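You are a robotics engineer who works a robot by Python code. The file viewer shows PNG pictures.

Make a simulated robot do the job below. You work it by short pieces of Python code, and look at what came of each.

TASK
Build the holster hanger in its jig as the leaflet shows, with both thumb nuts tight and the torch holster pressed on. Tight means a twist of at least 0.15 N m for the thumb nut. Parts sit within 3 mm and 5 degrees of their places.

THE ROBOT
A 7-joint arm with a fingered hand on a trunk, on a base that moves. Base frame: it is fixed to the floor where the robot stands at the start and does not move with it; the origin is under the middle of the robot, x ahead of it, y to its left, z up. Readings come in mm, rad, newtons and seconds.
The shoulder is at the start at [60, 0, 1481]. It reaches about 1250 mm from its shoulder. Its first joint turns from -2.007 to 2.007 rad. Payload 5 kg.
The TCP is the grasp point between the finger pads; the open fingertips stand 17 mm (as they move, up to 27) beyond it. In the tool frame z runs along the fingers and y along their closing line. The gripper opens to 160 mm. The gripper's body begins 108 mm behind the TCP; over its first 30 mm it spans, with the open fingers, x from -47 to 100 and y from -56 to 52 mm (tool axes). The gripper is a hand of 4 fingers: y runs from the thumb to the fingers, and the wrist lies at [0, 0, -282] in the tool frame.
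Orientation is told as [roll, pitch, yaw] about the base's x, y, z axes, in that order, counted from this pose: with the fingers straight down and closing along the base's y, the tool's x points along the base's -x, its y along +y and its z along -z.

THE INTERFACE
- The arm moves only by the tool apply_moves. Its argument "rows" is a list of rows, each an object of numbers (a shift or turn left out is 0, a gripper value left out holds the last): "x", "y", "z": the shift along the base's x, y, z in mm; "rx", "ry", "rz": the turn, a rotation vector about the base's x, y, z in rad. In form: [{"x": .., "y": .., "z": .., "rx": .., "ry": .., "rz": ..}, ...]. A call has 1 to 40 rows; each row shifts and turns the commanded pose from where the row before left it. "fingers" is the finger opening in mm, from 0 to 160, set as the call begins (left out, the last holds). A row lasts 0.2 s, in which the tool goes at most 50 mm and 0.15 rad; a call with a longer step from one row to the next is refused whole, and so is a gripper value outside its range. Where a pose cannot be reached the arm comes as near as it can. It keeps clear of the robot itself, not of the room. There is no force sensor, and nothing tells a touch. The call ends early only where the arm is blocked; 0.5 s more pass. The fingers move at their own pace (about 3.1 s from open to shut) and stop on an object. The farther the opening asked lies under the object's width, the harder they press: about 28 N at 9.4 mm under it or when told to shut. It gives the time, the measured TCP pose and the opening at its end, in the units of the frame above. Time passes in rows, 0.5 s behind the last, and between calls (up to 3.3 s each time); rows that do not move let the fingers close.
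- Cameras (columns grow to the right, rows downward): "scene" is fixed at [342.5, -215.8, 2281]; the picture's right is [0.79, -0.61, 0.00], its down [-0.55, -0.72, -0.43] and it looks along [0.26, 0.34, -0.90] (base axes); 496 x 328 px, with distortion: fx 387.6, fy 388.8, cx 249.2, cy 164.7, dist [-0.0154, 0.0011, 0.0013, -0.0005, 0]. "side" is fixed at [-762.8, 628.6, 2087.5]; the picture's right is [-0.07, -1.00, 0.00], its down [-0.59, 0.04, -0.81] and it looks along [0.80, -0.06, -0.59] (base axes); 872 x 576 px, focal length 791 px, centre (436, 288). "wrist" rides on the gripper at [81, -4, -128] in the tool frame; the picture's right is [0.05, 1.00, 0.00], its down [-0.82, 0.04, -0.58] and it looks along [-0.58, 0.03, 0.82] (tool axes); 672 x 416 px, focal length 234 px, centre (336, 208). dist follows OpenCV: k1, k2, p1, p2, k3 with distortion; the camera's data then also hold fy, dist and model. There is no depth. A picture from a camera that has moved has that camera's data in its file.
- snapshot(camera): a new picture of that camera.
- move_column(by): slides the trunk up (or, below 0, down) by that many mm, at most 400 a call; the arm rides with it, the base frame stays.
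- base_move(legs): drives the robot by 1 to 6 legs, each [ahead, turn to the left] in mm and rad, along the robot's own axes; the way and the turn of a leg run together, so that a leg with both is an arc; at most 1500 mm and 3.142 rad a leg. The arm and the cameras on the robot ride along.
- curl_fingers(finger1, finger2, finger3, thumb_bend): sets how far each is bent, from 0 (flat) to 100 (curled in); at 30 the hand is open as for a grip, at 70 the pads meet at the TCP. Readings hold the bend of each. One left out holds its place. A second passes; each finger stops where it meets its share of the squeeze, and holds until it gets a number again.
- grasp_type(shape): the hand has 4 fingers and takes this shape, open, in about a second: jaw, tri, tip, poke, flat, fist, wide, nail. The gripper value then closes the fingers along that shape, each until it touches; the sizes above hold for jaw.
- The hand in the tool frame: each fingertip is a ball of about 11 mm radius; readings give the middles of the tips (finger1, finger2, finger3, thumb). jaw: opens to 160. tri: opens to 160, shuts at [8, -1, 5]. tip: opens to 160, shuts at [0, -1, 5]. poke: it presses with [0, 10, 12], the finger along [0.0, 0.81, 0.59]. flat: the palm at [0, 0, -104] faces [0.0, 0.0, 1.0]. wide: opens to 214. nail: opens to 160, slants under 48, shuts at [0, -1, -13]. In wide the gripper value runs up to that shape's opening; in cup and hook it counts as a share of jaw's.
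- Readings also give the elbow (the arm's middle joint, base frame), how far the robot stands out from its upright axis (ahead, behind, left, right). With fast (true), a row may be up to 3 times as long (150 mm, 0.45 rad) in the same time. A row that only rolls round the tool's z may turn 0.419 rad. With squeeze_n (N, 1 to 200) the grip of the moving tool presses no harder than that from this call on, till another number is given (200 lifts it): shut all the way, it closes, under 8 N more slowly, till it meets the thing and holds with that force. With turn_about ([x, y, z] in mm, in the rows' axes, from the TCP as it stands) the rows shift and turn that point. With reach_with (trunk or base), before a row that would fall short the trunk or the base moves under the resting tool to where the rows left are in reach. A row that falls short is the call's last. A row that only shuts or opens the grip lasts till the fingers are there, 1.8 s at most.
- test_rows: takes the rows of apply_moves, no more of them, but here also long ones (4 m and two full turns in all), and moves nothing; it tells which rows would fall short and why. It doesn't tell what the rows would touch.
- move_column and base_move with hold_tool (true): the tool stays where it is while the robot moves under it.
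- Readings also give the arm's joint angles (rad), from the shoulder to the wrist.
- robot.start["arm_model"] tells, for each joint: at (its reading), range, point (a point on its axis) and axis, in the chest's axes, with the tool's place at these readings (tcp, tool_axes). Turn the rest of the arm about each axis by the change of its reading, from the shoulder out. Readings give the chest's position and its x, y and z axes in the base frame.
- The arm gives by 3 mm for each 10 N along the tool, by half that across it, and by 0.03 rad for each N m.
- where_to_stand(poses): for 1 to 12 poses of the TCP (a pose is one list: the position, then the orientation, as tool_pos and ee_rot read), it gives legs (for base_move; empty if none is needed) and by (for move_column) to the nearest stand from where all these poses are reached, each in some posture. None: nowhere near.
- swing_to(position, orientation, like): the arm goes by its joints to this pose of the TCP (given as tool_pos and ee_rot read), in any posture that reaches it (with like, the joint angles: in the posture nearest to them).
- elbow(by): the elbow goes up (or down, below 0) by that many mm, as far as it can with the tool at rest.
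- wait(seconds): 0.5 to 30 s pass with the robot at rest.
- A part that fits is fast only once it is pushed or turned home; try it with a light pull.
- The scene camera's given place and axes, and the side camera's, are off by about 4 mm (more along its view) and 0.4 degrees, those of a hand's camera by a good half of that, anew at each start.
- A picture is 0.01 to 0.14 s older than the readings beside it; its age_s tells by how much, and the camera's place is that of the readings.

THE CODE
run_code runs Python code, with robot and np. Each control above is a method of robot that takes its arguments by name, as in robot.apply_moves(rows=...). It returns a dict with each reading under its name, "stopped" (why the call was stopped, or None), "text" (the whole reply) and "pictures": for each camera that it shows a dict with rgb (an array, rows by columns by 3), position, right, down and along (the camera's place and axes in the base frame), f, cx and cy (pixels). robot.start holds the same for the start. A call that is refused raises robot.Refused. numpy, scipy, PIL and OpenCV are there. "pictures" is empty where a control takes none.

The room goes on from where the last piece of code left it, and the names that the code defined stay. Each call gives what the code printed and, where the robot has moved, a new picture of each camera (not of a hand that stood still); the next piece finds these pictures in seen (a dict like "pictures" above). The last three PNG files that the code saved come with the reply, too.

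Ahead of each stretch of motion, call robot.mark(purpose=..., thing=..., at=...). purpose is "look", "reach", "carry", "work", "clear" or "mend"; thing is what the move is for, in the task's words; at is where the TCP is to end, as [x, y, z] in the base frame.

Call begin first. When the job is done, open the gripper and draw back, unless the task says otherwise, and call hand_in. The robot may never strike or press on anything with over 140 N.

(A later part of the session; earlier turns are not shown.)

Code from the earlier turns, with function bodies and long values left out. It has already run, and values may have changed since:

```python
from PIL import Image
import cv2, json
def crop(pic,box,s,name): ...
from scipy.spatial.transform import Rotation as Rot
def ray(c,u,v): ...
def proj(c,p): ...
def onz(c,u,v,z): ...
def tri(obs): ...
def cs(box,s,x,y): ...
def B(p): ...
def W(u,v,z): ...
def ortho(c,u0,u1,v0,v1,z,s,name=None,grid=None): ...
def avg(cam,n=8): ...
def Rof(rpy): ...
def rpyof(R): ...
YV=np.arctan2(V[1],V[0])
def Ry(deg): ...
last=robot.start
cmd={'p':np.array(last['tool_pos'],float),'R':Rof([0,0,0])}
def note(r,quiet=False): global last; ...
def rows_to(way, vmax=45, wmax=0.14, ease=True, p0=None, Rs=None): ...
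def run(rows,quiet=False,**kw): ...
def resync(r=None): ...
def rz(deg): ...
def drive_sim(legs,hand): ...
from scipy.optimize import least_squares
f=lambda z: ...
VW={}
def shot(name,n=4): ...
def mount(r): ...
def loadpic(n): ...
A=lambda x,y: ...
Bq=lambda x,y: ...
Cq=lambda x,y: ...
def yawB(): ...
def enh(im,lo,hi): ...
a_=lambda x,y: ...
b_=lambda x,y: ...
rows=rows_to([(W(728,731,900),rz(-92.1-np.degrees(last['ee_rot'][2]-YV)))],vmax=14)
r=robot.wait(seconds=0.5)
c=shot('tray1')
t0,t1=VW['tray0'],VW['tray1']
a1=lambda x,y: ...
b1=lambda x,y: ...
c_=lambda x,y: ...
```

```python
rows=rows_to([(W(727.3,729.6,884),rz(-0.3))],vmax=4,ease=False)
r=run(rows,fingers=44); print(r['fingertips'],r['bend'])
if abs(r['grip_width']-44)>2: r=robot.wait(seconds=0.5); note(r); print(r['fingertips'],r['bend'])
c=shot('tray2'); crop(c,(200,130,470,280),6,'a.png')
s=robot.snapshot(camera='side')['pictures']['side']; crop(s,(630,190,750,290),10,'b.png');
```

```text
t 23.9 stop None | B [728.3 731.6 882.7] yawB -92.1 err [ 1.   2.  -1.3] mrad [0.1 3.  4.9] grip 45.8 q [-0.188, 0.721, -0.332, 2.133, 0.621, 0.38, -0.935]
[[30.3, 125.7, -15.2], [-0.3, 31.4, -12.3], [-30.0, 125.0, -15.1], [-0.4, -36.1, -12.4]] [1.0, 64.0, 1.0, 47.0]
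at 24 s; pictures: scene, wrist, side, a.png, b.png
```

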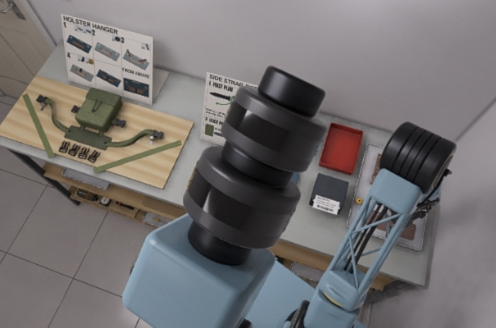

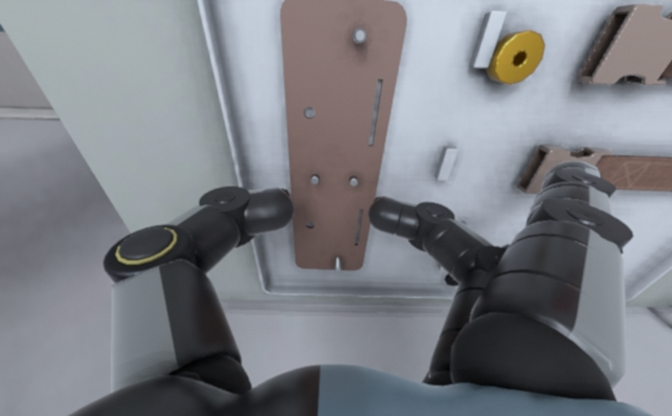

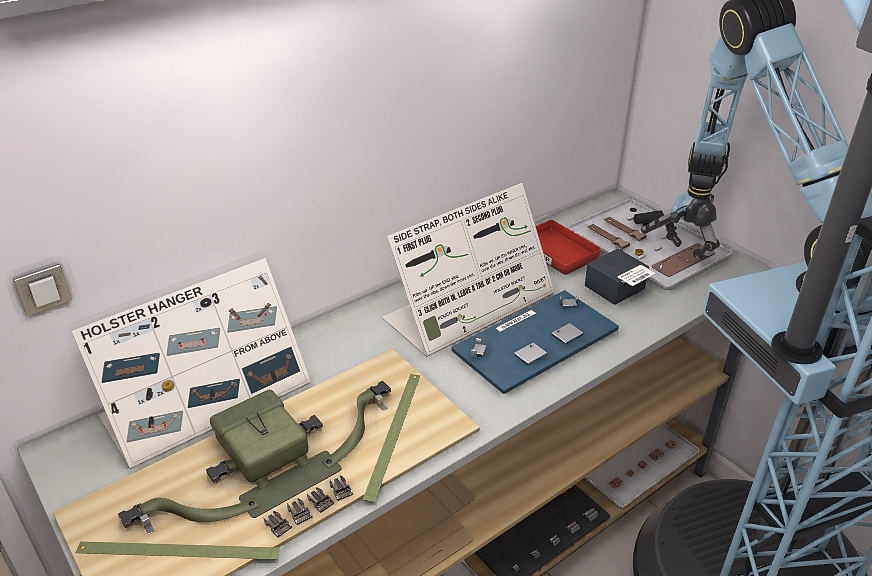

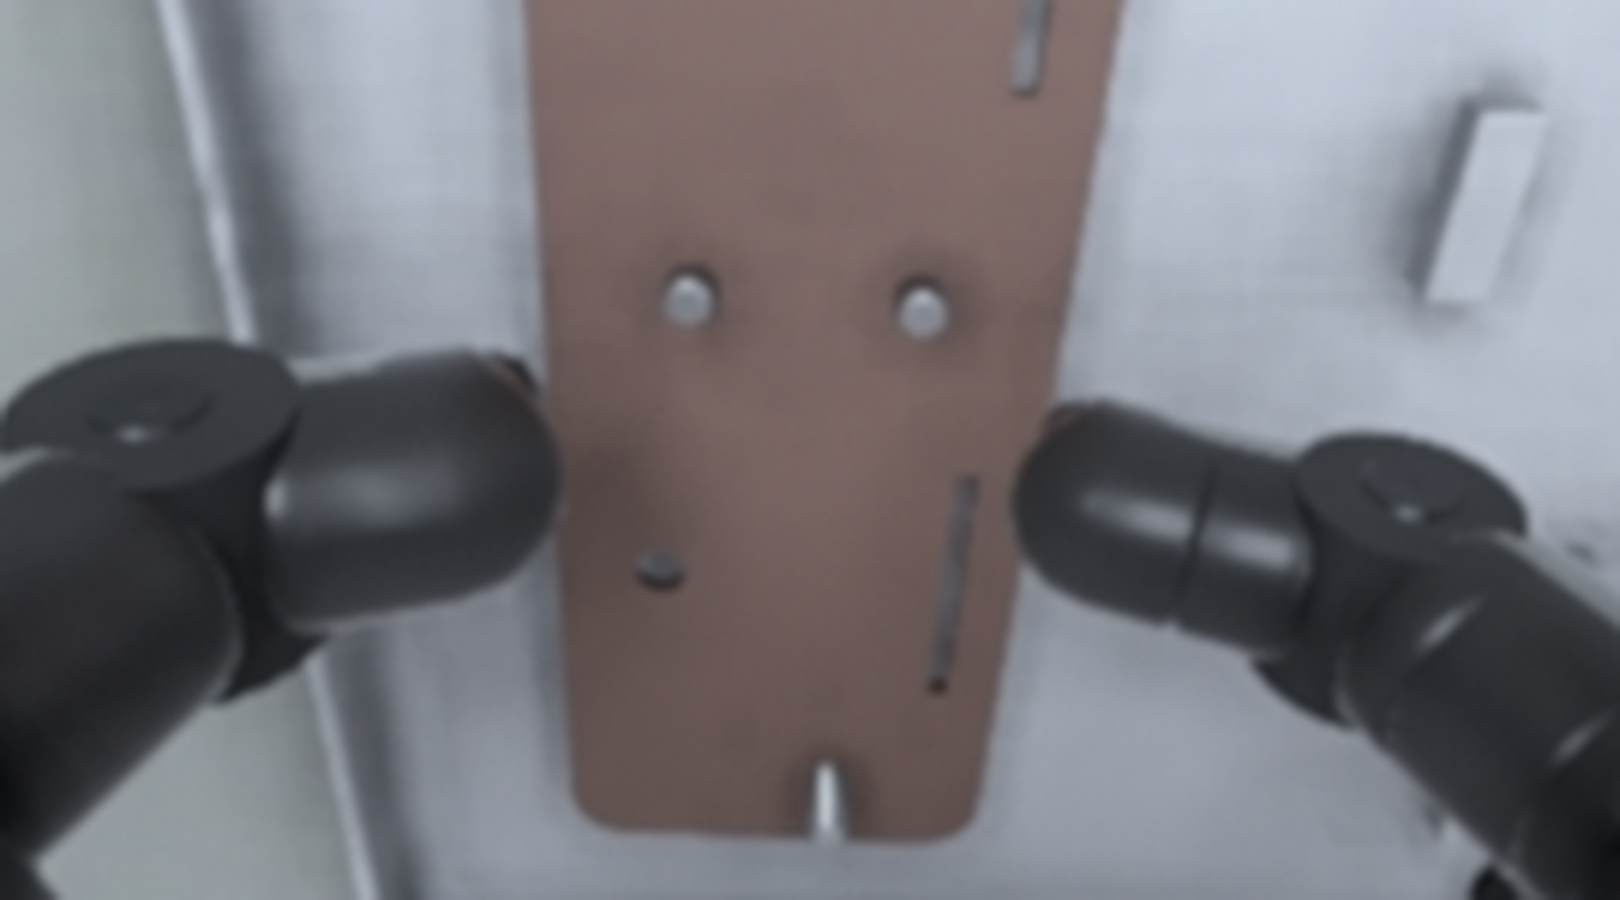

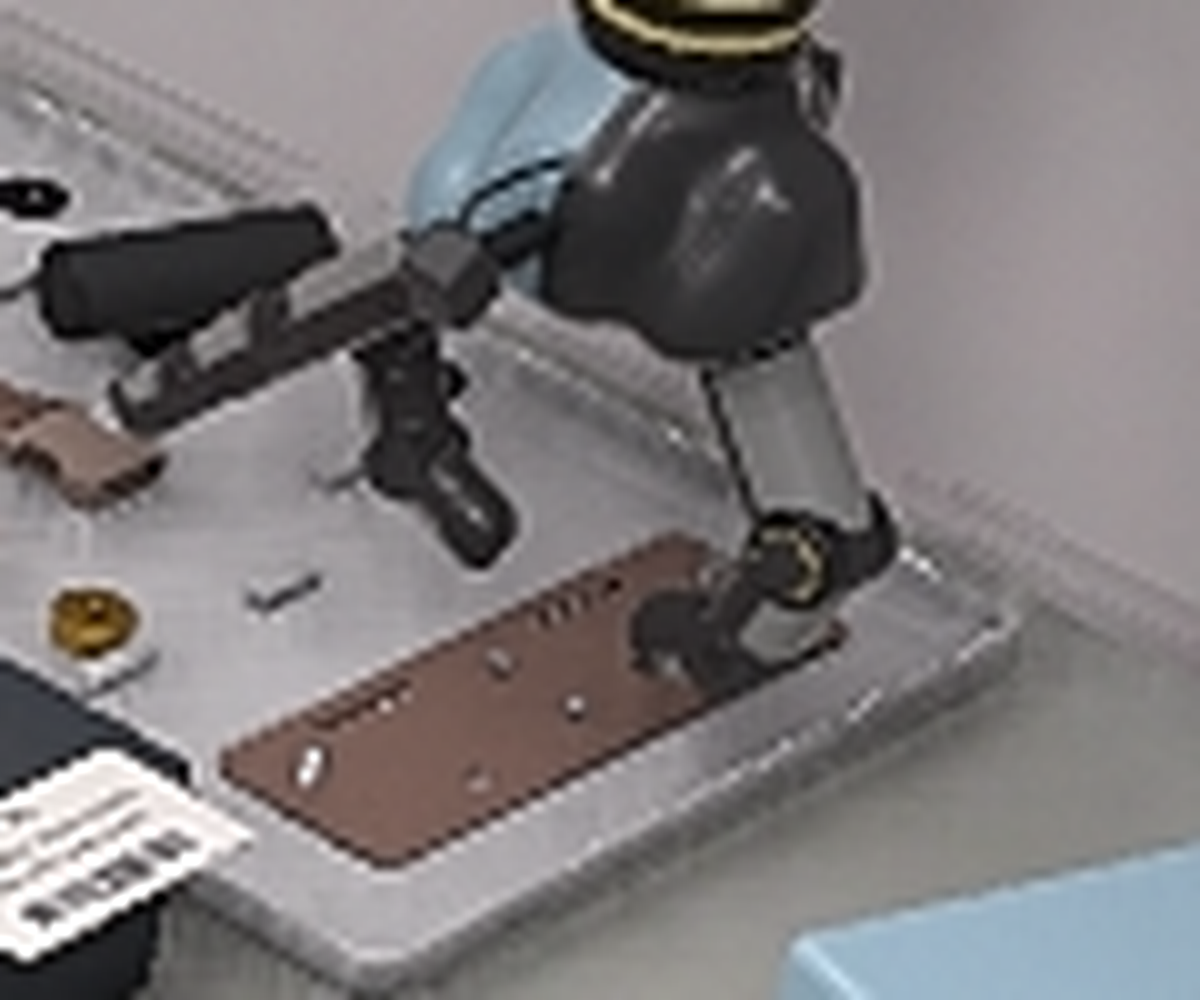

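```python
ax=np.mean([[t['tR'].T@t[k] for k in('right','down','along')] for t in [VW[n] for n in('jig0','tray0','tray1','tray2')]],0)
u_,_,vt=np.linalg.svd(ax); ax=u_@vt; print(ax*1000)
for n in('jig0','tray0','tray1','tray2'): t=VW[n]; print(n,t['tR'].T@(t['position']-t['tp']))
MT={'position':np.array([81.,-4,-128]),'right':ax[0],'down':ax[1],'along':ax[2],'f':234.4,'cx':336.,'cy':208.}
def sil(cam,ctr,r,n=72):
    d=np.array(ctr,float)-cam['position']; L=np.linalg.norm(d); d/=L
    a=np.cross(d,[0,1,0.]); a/=np.linalg.norm(a); b=np.cross(d,a); s=r/L
    th=np.linspace(0,2*np.pi,n)[:,None]
    return proj(cam,cam['position']+100*(d*np.sqrt(1-s*s)+s*(a*np.cos(th)+b*np.sin(th))))
def over(c,box,s,curves,name,pts=(),gam=1):
    im=np.array(crop(c,box,s,name)); im=(255*(im/255.)**gam).astype(np.uint8).copy()
    for i,q in enumerate(curves):
        cv2.polylines(im,[np.round((np.array(q)-box[:2])*s*16).astype(np.int32)],False,[(0,255,0),(255,0,0),(0,128,255),(255,255,0)][i%4],1,cv2.LINE_AA,4)
    for q in pts: cv2.drawMarker(im,tuple(int(round(x)) for x in (np.array(q)-box[:2])*s),(255,0,255),cv2.MARKER_CROSS,12,1)
    Image.fromarray(im).save(name)
t=VW['tray2']; over(t,(230,165,430,255),8,[sil(MT,t['tips'][1],11),sil(MT,t['tips'][3],13)],'a.png',gam=.6)
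t=VW['tray1']; over(t,(230,160,440,250),8,[sil(MT,t['tips'][1],11),sil(MT,t['tips'][3],13)],'b.png',gam=.6)
t=VW['jig0']; over(t,(200,130,480,270),6,[sil(MT,t['tips'][i],11) for i in range(3)]+[sil(MT,t['tips'][3],13)],'c.png',gam=.6)
```

```text
[[  51.2  998.7    0. ]
 [-815.    41.8 -578. ]
 [-577.2   29.6  816. ]]
jig0 [  79.5   -2.9 -126.4]
tray0 [  81.7   -3.  -127.4]
tray1 [  82.7   -4.8 -127.8]
tray2 [  82.3   -5.2 -128.4]
at 24 s; pictures: a.png, b.png, c.png
```

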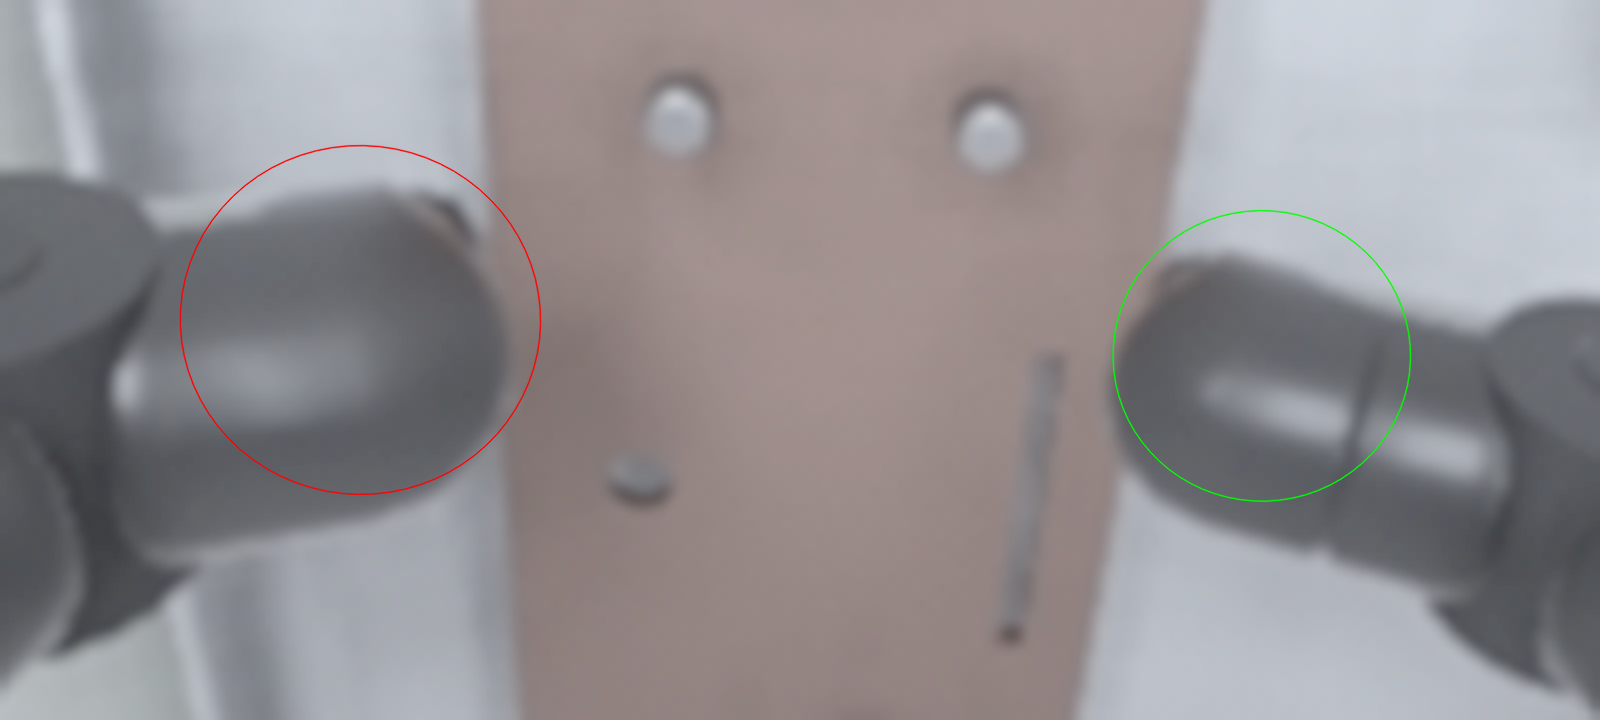

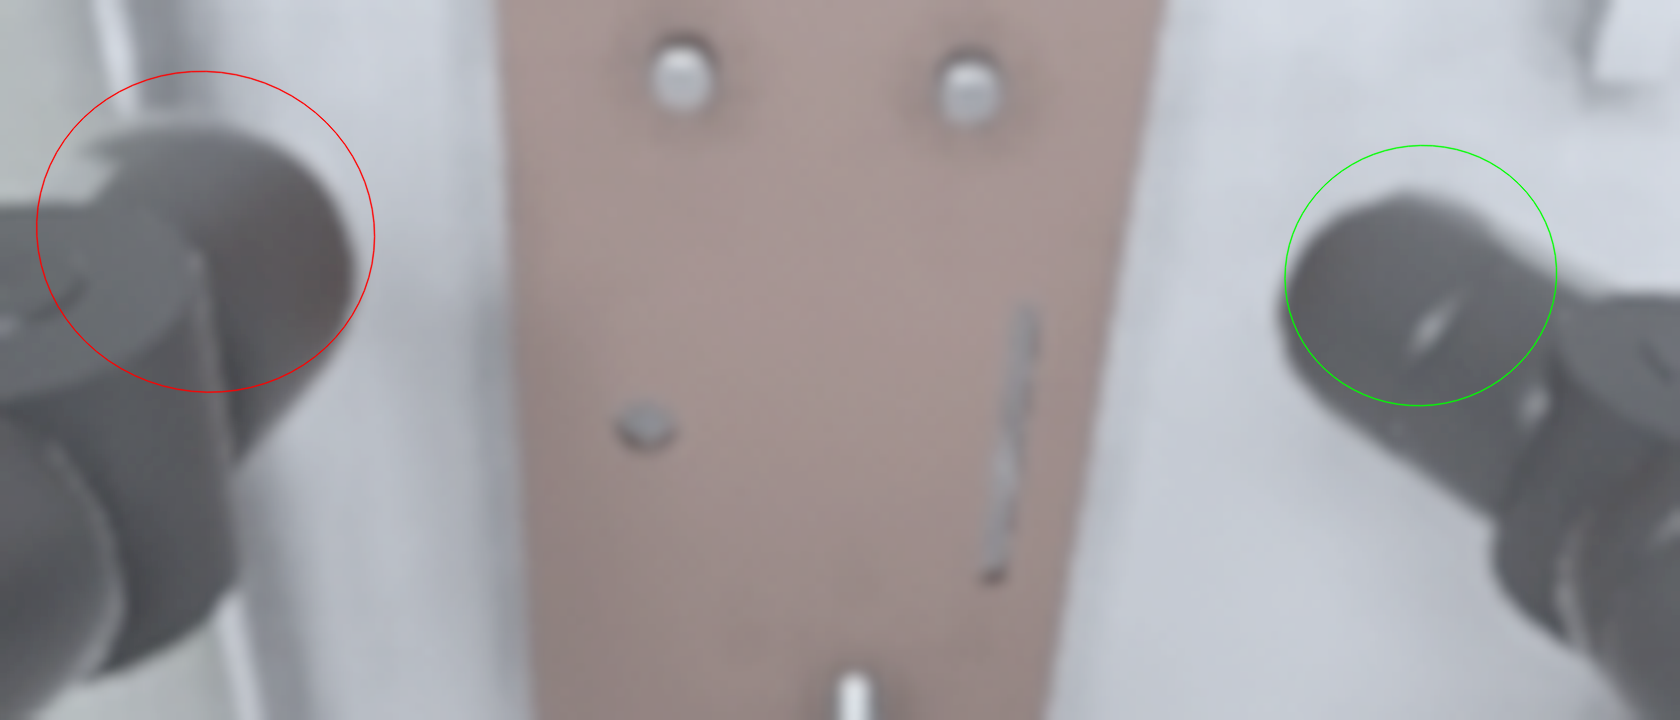

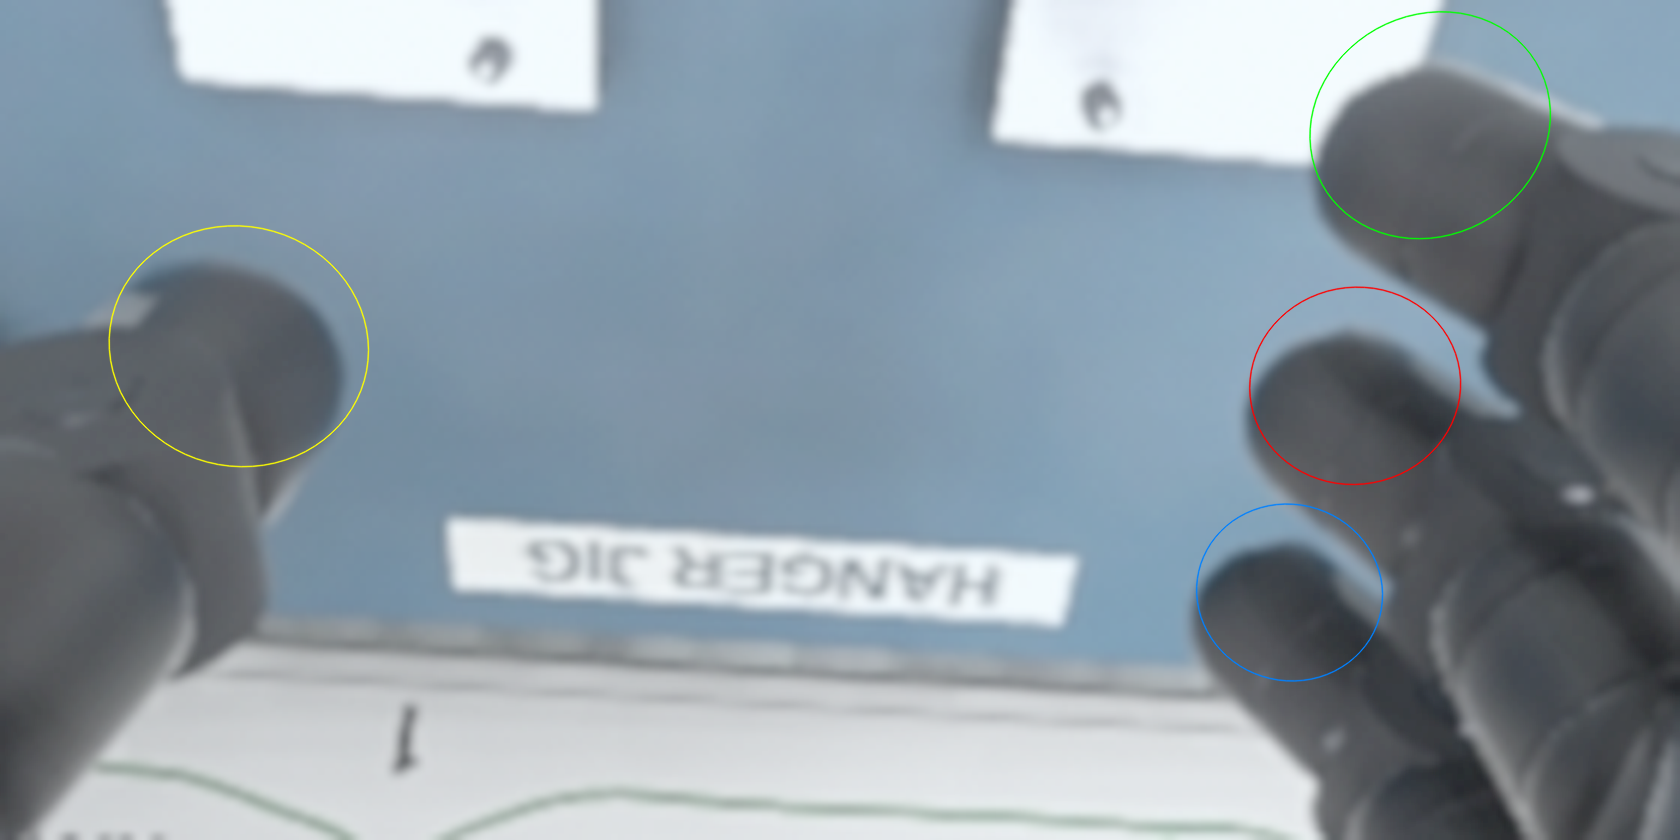

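```python
from scipy.ndimage import map_coordinates, gaussian_filter
def samp(c,pts,ch=None):
    g=c['rgb'].astype(float); g=g.mean(2) if ch is None else (g@np.array(ch,float))
    pts=np.asarray(pts,float); return map_coordinates(g,[pts[...,1]-.5,pts[...,0]-.5],order=3,mode='nearest')
def edge(c,p,n,L=2.5,ch=None,sign=0):
    n=np.array(n,float)/np.linalg.norm(n); s=np.arange(-L,L+.01,.1); tn=np.array([-n[1],n[0]])
    v=np.mean([samp(c,np.array(p)+s[:,None]*n+k*tn,ch) for k in(-.5,0,.5)],0); d=np.gradient(v)
    d=np.abs(d) if sign==0 else d*sign
    i=np.argmax(d); m=d>d[i]*.6; 
    lo=i; hi=i
    while lo>0 and m[lo-1]: lo-=1
    while hi<len(s)-1 and m[hi+1]: hi+=1
    w=d[lo:hi+1]-d[i]*.6
    return np.array(p)+n*(s[lo:hi+1]@w/w.sum()),d[i]*10
SIL=[('tray2',(230,165),8,3,[(497,300),(508,355),(497,415),(465,468),(420,500)]),('tray2',(230,165),8,1,[(1130,325),(1110,385),(1118,440),(1150,490)]),
('tray1',(230,160),8,3,[(220,126),(280,150),(330,200),(353,270),(340,340)]),('tray1',(230,160),8,1,[(1370,202),(1340,215),(1295,265),(1278,320),(1292,375)]),
('jig0',(200,130),6,3,[(220,262),(280,280),(325,320),(343,375),(330,430)]),('jig0',(200,130),6,0,[(1390,76),(1360,92),(1325,135),(1314,180),(1325,225)]),
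('jig0',(200,130),6,1,[(1320,336),(1290,350),(1255,388),(1245,425),(1255,462)]),('jig0',(200,130),6,2,[(1255,548),(1230,560),(1200,592),(1192,622),(1200,650)])]
OB=[]
for n,bx,s,i,ps in SIL:
    t=VW[n]; ctr=proj(MT,t['tips'][i])[0]+[-2,4.5]
    OB.append((n,i,[edge(t,cs(bx,s,*p),np.array(cs(bx,s,*p))-ctr,sign=1)[0] for p in ps]))
def mk(z):
    R=Rot.from_rotvec(z[3:6]).as_matrix(); return dict(MT,position=MT['position']+z[:3],right=R@MT['right'],down=R@MT['down'],along=R@MT['along'])
def res(z):
    cam=mk(z); out=[]
    for j,(n,i,ps) in enumerate(OB):
        ctr=VW[n]['tips'][i]+z[8+3*j:11+3*j]
        for p in ps:
            o,d=ray(cam,*p); out.append((np.linalg.norm(np.cross(ctr-o,d))-z[6+(i==3)])/.15)
    return np.r_[out,z[:3]/2.5,z[3:6]/.004,z[8:]/.45,(z[6:8]-[11,13])/1]
z0=np.zeros(8+3*len(OB)); z0[6:8]=11,13
f=least_squares(res,z0); z=f.x; print(np.round(z[:3],2),z[3:6]*1000,np.round(z[6:8]*10,0),z[8:].reshape(-1,3),f.cost)
cov=np.linalg.inv(f.jac.T@f.jac); print(np.sqrt(np.diag(cov))[:8]*[1,1,1,1000,1000,1000,1,1])
MC=mk(z); print(MC['position'])
```

```text
[3.  1.2 1.5] [ 1.4  1.8 -3.9] [ 96. 122.] [[ 0.4 -0.3  0.2]
 [ 0.3 -0.1  0.2]
 [-0.2  0.7  0.1]
 [ 0.4 -0.3  0.2]
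 [-0.1 -0.5 -0.3]
 [-0.3  0.5 -0.4]
 [-0.3 -0.1 -0.1]
 [-0.3 -0.1 -0.2]] 14.524708109223486
[0.6 0.7 0.6 3.4 3.8 2.9 0.1 0.2]
[  84.    -2.8 -126.5]
at 24 s; pictures: none, as the robot has not moved
```

```python
def fixcam(c,p=None,R=None):
    # camera in base axes, from a TCP pose and the fitted mount
    if R is None:
        Rc=np.stack([c['right'],c['down'],c['along']],1)@ax
        R=Rot.from_matrix([Rc,c['tR']]+([c['cR']] if 'cR' in c else [])).mean().as_matrix()
    if p is None: p=c['cp'] if 'cp' in c else c['tp']
    o=dict(c); o.update(position=p+R@MC['position'],right=R@MC['right'],down=R@MC['down'],along=R@MC['along'],P=np.array(p),Rm=R); return o
def shot(name,n=4):
    c=avg('wrist',n); c['tp']=np.array(last['tool_pos'],float); c['tR']=Rof(last['ee_rot']); c['tips']=np.array(last['fingertips'])
    c['cp']=cmd['p'].copy(); c['cR']=cmd['R'].copy(); c['raw']={k:c[k] for k in('position','right','down','along')}
    VW[name]=c; return fixcam(c)
VW['tray2']['cp']=cmd['p'].copy(); VW['tray2']['cR']=cmd['R'].copy()
def blob(c,p,r=4,ch=None,sign=1,it=3):
    # centre of a round spot, by its edge points
    p=np.array(p,float)
    for k in range(it):
        th=np.linspace(0,2*np.pi,16,endpoint=False); ns=np.stack([np.cos(th),np.sin(th)],1)
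        e=np.array([edge(c,p+n*r,n,L=min(2.5,r*.7),ch=ch,sign=-sign)[0] for n in ns])
        (x,y),(w,h),_=cv2.fitEllipse((e*100).astype(np.float32)); p=np.array([x,y])/100
    return p,(w/100,h/100)
c=fixcam(VW['tray2'])
BR=[-1,0,1]
h1=blob(c,(310,113),5,BR); h2=blob(c,(310,225),3.3,BR); s1=blob(c,(314.7,180.3),4.2,BR); s2=blob(c,(353.8,182),4.2,BR); print(h1,h2,s1,s2)
def pedges(c,z,ctr,ang,sides,ch=BR):
    e1=W(np.cos(ang),np.sin(ang),0); e2=W(-np.sin(ang),np.cos(ang),0); out={}
    for nm,(base,nrm,tan,ts) in {'back':(32,e2,e1,sides.get('back',[])),'front':(32,-e2,e1,sides.get('front',[])),'left':(100,-e1,e2,sides.get('left',[])),'right':(100,e1,e2,sides.get('right',[]))}.items():
        L=[]
        for t in ts:
            q=W(*ctr,z)+base*nrm+t*tan; a,b=proj(c,[q,q+nrm]); a2=proj(c,q+tan)[0]-a; n=np.array([-a2[1],a2[0]]); n*=np.sign(n@(b-a))
            L.append(edge(c,a,n,L=4,ch=ch,sign=1)[0])
        out[nm]=L
    return out
for z in (855,857,859):
    p1,p2=B(onz(c,*h1[0],z)),B(onz(c,*h2[0],z)); E=pedges(c,z,(725.5,728.5),np.radians(-2.4),{'back':[-80,-60,-40,-20,0,70],'front':[-80,-60,-40,-20,70],'right':[-15,15]})
    print(z,p1,p2,np.linalg.norm(p1-p2),np.degrees(np.arctan2(*(p2-p1)[1::-1])),B(onz(c,*s1[0],z+4.5)),B(onz(c,*s2[0],z+4.5)))
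    for k in E: print('  ',k,[B(onz(c,*e,z))[:2] for e in E[k]])
print(B(cmd['p']),yawB(),B(c['P']+c['Rm']@((c['tips'][1]+c['tips'][3])/2)))
```

```text
(array([309.6, 112.6]), (10.333968505859374, 11.23131103515625)) (array([310.1, 224.6]), (5.1014794921875, 7.3747186279296875)) (array([314.9, 180. ]), (8.169159545898438, 8.513301391601562)) (array([353.9, 182. ]), (8.293678588867188, 8.451725463867188))
855 [679.6 713.7 855. ] [770.7 709.8 855. ] 91.1486417723622 -2.4816238433230327 [725.1 715.8 859.5] [726.2 744.3 859.5]
   back [array([647.2, 765.8]), array([667.2, 765.1]), array([687.2, 764.3]), array([707.2, 763.5]), array([727.2, 762.7]), array([797.3, 759.9])]
   front [array([644.2, 700.5]), array([664.2, 699.6]), array([684.1, 698.8]), array([704.1, 697.9]), array([794. , 694.5])]
   left []
   right [array([827. , 709.2]), array([828. , 739.3])]
857 [679.2 714.  857. ] [769.1 710.1 857. ] 89.97728050388271 -2.481623843323022 [724.1 716.  861.5] [725.2 744.1 861.5]
   back [array([647.1, 765.6]), array([667.1, 764.7]), array([687.2, 764. ]), array([707.2, 763.1]), array([727.2, 762.4]), array([797.2, 759.5])]
   front [array([644.2, 700.9]), array([664.1, 700. ]), array([684.1, 699.2]), array([704.1, 698.3]), array([794. , 694.9])]
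   left []
   right [array([824.7, 709.3]), array([825.6, 739.3])]
859 [678.7 714.2 859. ] [767.4 710.3 859. ] 88.80591923540322 -2.4816238433229376 [723.  716.2 863.5] [724.1 743.9 863.5]
   back [array([647.1, 765.2]), array([667.1, 764.3]), array([687.1, 763.5]), array([707.1, 762.8]), array([727.1, 761.8]), array([797.1, 759.1])]
   front [array([644.1, 701.3]), array([664.1, 700.4]), array([684.1, 699.6]), array([704.1, 698.7]), array([794. , 694.9])]
   left []
   right [array([822.3, 709.5]), array([823.2, 739.3])]
[727.3 729.6 884. ] -92.3568595687132 [727.6 727.2 896.4]
at 24 s; pictures: none, as the robot has not moved
```

```python
def go(u,v,z,yaw=None,vmax=45,**kw):
    w=rz(0 if yaw is None else yaw-yawB())
    return run(rows_to([(W(u,v,z),w)],vmax=vmax),**kw)
r=run(rows_to([(W(724.8,731,868),rz(-92.45-yawB())),(W(724.8,731,859),rz(0))],vmax=7)); print(r['fingertips'])
c=shot('tray3'); over(c,(250,160,420,260),9,[],'a.png',gam=.7)
```

```text
t 25.3 stop None | B [725.2 733.2 857.7] yawB -92.1 err [ 0.4  2.2 -1.3] mrad [2.1 2.9 6.6] grip 42.4 q [-0.176, 0.766, -0.307, 2.124, 0.675, 0.346, -0.979]
[[30.3, 125.7, -15.2], [-0.2, 31.6, -11.6], [-30.0, 125.0, -15.1], [-0.2, -33.9, -14.7]]
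at 25 s; pictures: scene, wrist, side, a.png
```

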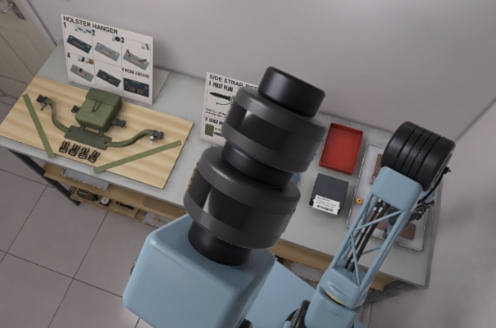

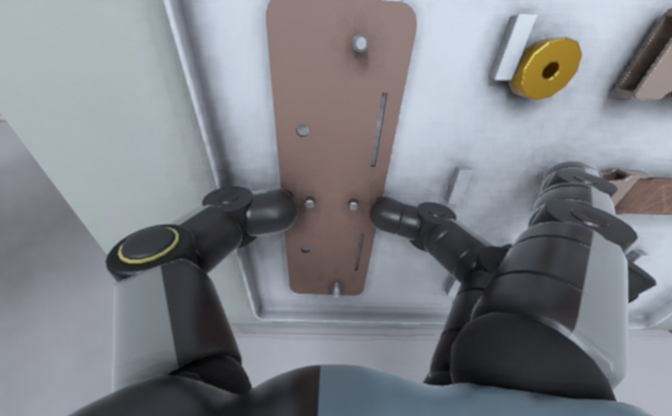

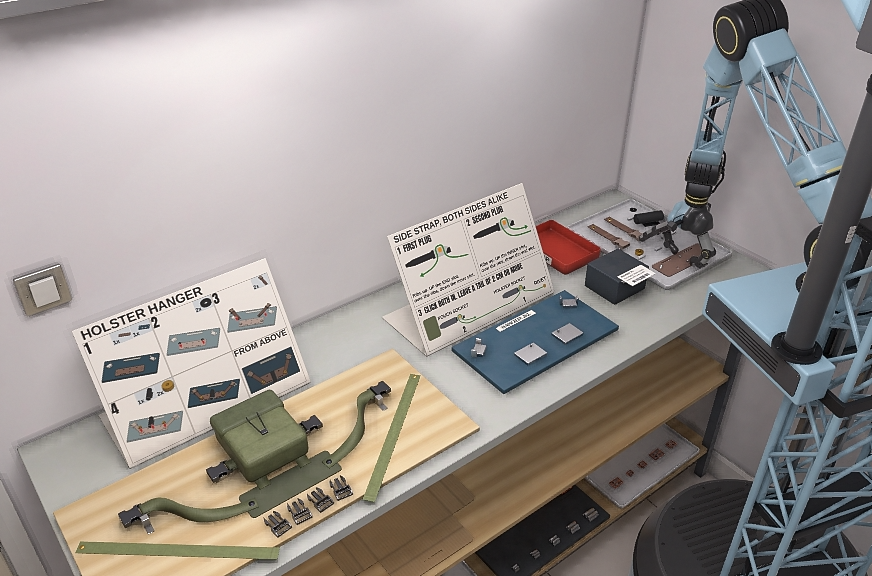

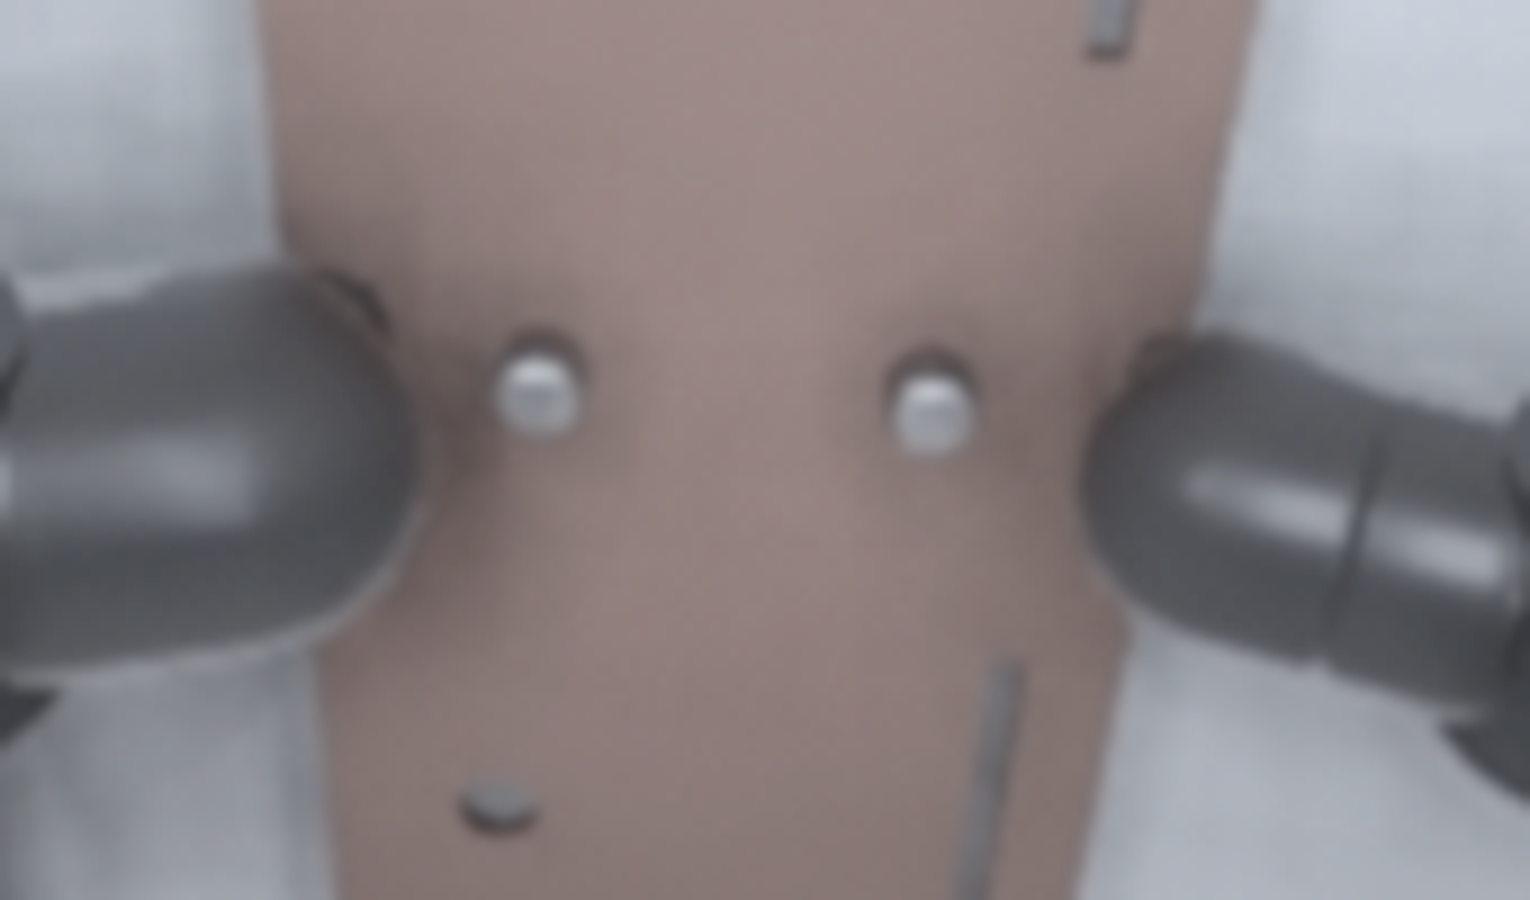

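```python
def T(c,p): return c['Rm'].T@(np.array(p)-c['P'])
h1=blob(c,(303,130),5.7,BR); h2=blob(c,(305.6,249.5),3.4,BR); s1=blob(c,(309.8,204),4.6,BR); s2=blob(c,(353.8,206),4.6,BR); print(h1,h2,s1,s2)
for z in (855,856,857,858):
    p1,p2=onz(c,*h1[0],z),onz(c,*h2[0],z); E=pedges(c,z,(725.2,730),np.radians(-2.4),{'back':[-80,-60,-40,-25],'front':[-80,-60,-40,-25]})
    print(z,B(p1),B(p2),round(np.linalg.norm(p1-p2),2),'w',np.mean([B(onz(c,*a,z))[1]-B(onz(c,*b,z))[1] for a,b in zip(E['back'],E['front'])]),T(c,onz(c,*s1[0],z+4.5)),T(c,onz(c,*s2[0],z+4.5)))
for p in ((372,287),(388,330),(1145,340),(1130,385)):
    o,d=ray(MC,*cs((250,160),9,*p)); print([o+d*(z-o[2])/d[2] for z in (0,2)])
```

```text
(array([302.7, 130. ]), (11.538040771484376, 13.026060791015626)) (array([305.3, 249.2]), (4.59072021484375, 7.33559814453125)) (array([310. , 203.7]), (8.469221801757813, 9.603404541015625)) (array([353.8, 205.9]), (8.346975708007813, 8.993253784179688))
855 [680.5 713.6 855. ] [772.5 709.6 855. ] 92.03 w 66.28332670900372 [ -2.4 -15.1  -0.5] [-2.4 13.5 -0.5]
856 [680.2 713.7 856. ] [771.5 709.8 856. ] 91.33 w 65.8045333489024 [ -1.7 -15.   -1.5] [-1.8 13.3 -1.5]
857 [679.9 713.8 857. ] [770.4 709.9 857. ] 90.62 w 65.29162919817156 [ -1.  -14.9  -2.5] [-1.1 13.2 -2.5]
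858 [679.6 714.  858. ] [769.4 710.1 858. ] 89.92 w 64.76575053085813 [ -0.3 -14.8  -3.5] [-0.4 13.1 -3.5]
[array([  5.7, -26.8,   0. ]), array([  4.4, -27.2,   2. ])]
[array([  2.1, -25.9,   0. ]), array([  0.9, -26.3,   2. ])]
[array([ 4.3, 27.9,  0. ]), array([ 3.1, 28.4,  2. ])]
[array([ 0.4, 27.4,  0. ]), array([-0.9, 27.9,  2. ])]
at 25 s; pictures: none, as the robot has not moved
```

```python
r=run([dict(z=-0.8)],quiet=True)
r=run([dict(x=0)]*5,fingers=0,squeeze_n=10); print(r['fingertips'],r['bend'])
c=shot('tray4'); over(c,(250,160,420,260),9,[],'a.png',gam=.7)
```

```text
t 28.1 stop None | B [724.  733.4 860.1] yawB -92.5 err [-0.8  2.4  1.9] mrad [14.9 -2.7 -1.4] grip 25.0 q [-0.168, 0.759, -0.295, 2.131, 0.684, 0.328, -0.984]
[[29.9, 107.8, -2.2], [0.3, 22.5, -12.7], [-30.6, 107.0, -2.5], [0.6, -27.5, -14.5]] [16.0, 70.0, 17.0, 53.0]
at 28 s; pictures: scene, wrist, side, a.png
```

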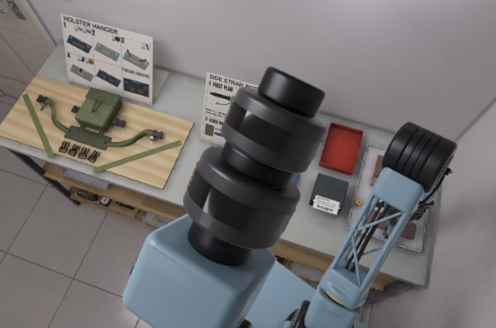

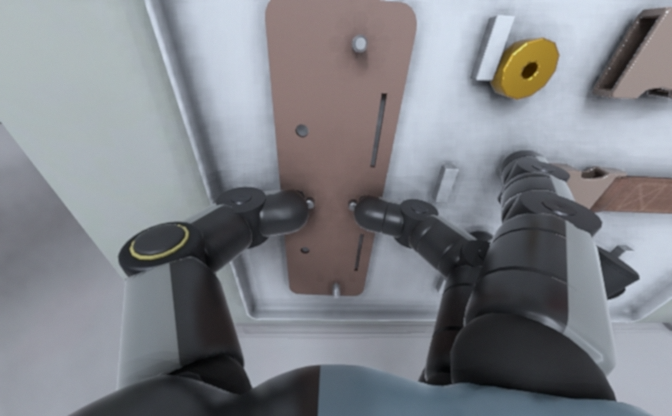

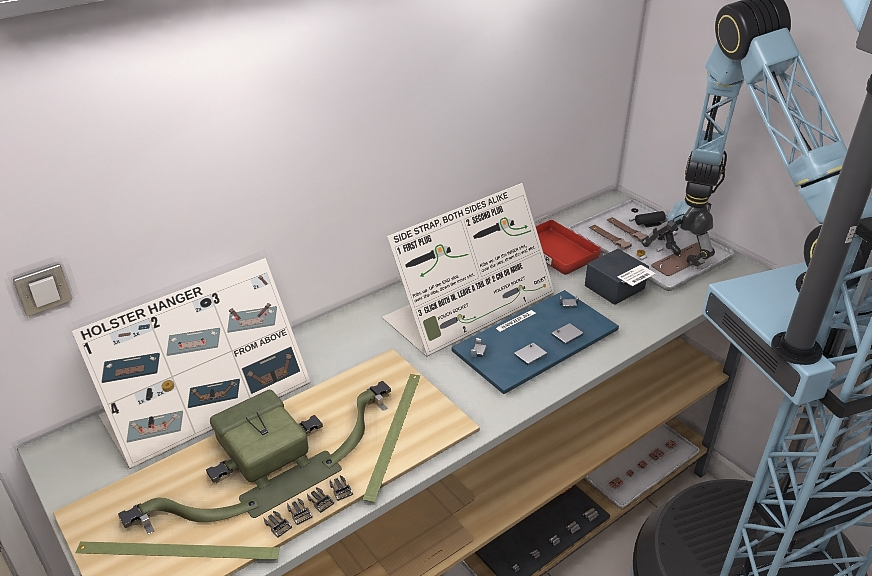

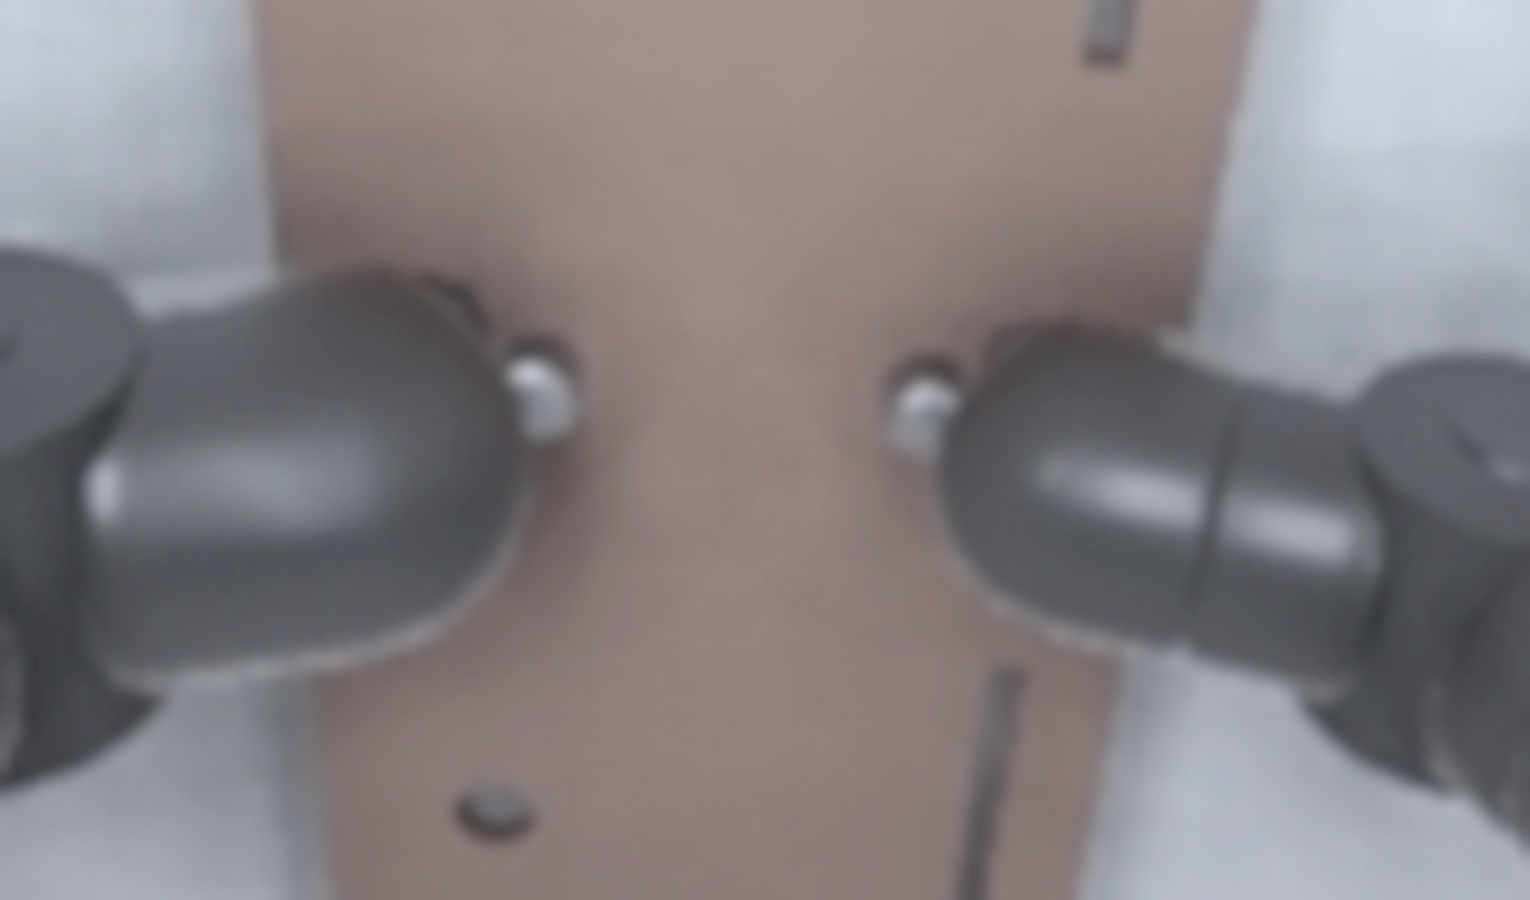

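```python
robot.mark(purpose='carry',thing='hanger plate',at=[float(x) for x in W(159,693,880)])
r=run([dict(z=4),dict(z=6)]); print(r['fingertips'],r['bend'])
c=shot('tray5'); over(c,(250,160,420,260),9,[],'a.png',gam=.7)
```

```text
t 29.2 stop None | B [723.6 733.3 867.2] yawB -92.4 err [-1.2  2.3 -1. ] mrad [-1.1 -2.   0.6] grip 25.0 q [-0.19, 0.75, -0.325, 2.129, 0.663, 0.36, -0.962]
[[29.8, 96.9, 4.3], [0.3, 22.5, -12.7], [-29.7, 97.2, 2.8], [0.6, -27.5, -14.5]] [25.0, 70.0, 25.0, 53.0]
at 29 s; pictures: scene, wrist, side, a.png
```

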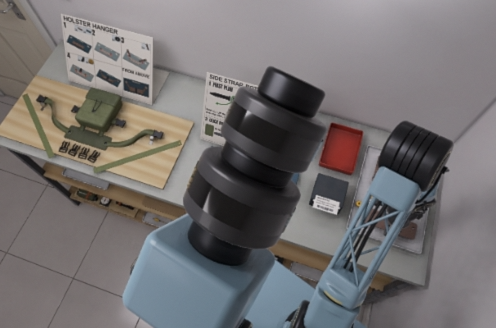

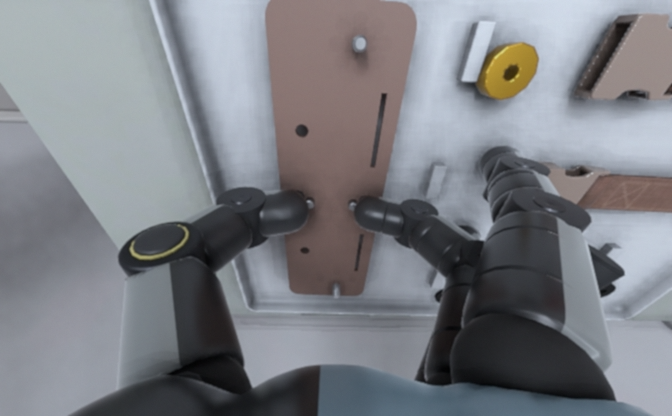

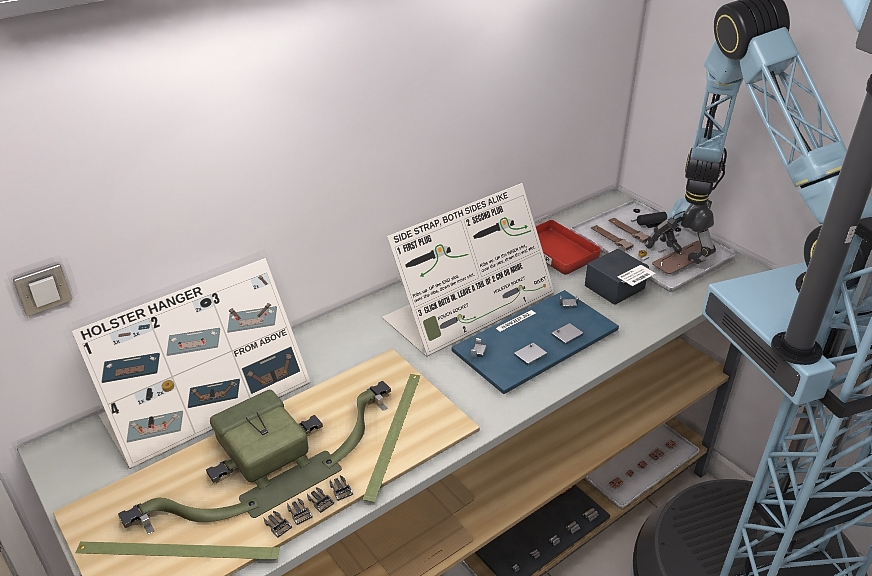

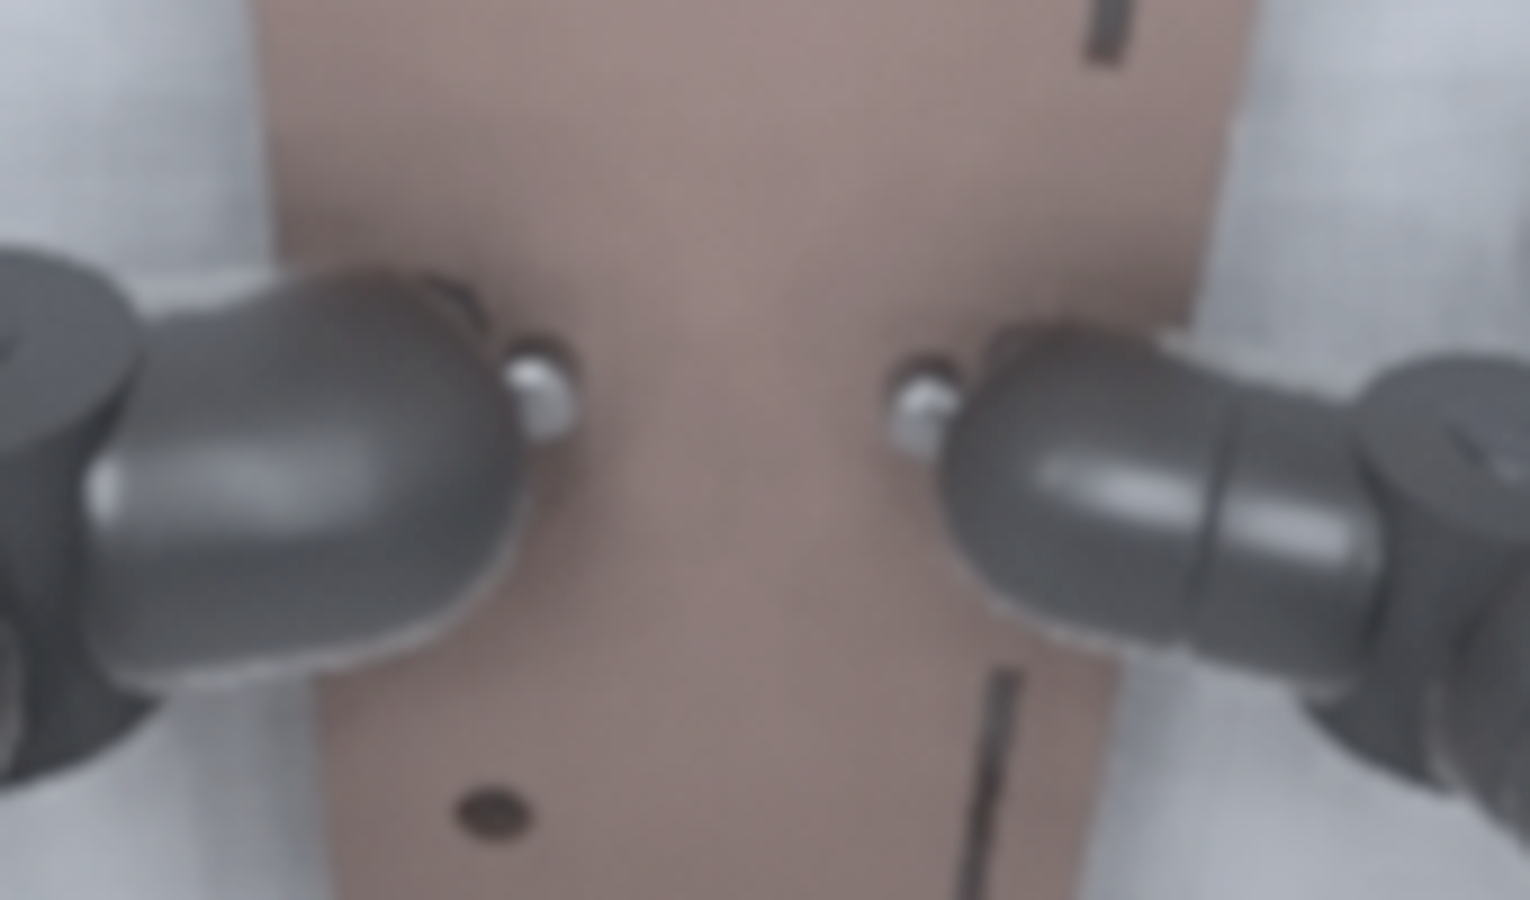

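```python
r=robot.curl_fingers(finger1=0,finger3=0); note(r); print(r['text'])
c=shot('tray6'); over(c,(250,160,420,260),9,[],'a.png',gam=.7)
```

```text
t 30.2 stop None | B [723.8 733.  866.7] yawB -92.4 err [-1.   2.  -1.5] mrad [-2.1 -1.9  0.6] grip 128.5 q [-0.192, 0.752, -0.326, 2.128, 0.663, 0.361, -0.962]
clock: 30.2
tool_pos: [1012.4, -190.6, 866.7]
ee_rot: [-0.003, -0.003, -1.02]
grip_width: 128.5
shape: fingers
bend: [12.0, 70.0, 12.0, 53.0]
fingertips: [[29.7, 112.6, -4.7], [0.3, 22.5, -12.7], [-30.2, 111.9, -5.3], [0.6, -27.5, -14.5]]
joint angles: [-0.192, 0.752, -0.326, 2.128, 0.663, 0.361, -0.962]
elbow: [822.9, -137.4, 1568.8]
trunk travel left (down, up): [-586.0, 404.0]
robot x, y, heading: [423.5, -307.1, 0.274]
stands out: [728.0, 310.0, 350.0, 350.0]
chest position: [426.2, -306.4, 1230.0]
chest axes: [[0.9637, 0.2668, -0.0001], [-0.2668, 0.9637, -0.0001], [0.0001, 0.0001, 1.0]]
at 30 s; pictures: scene, wrist, side, a.png
```

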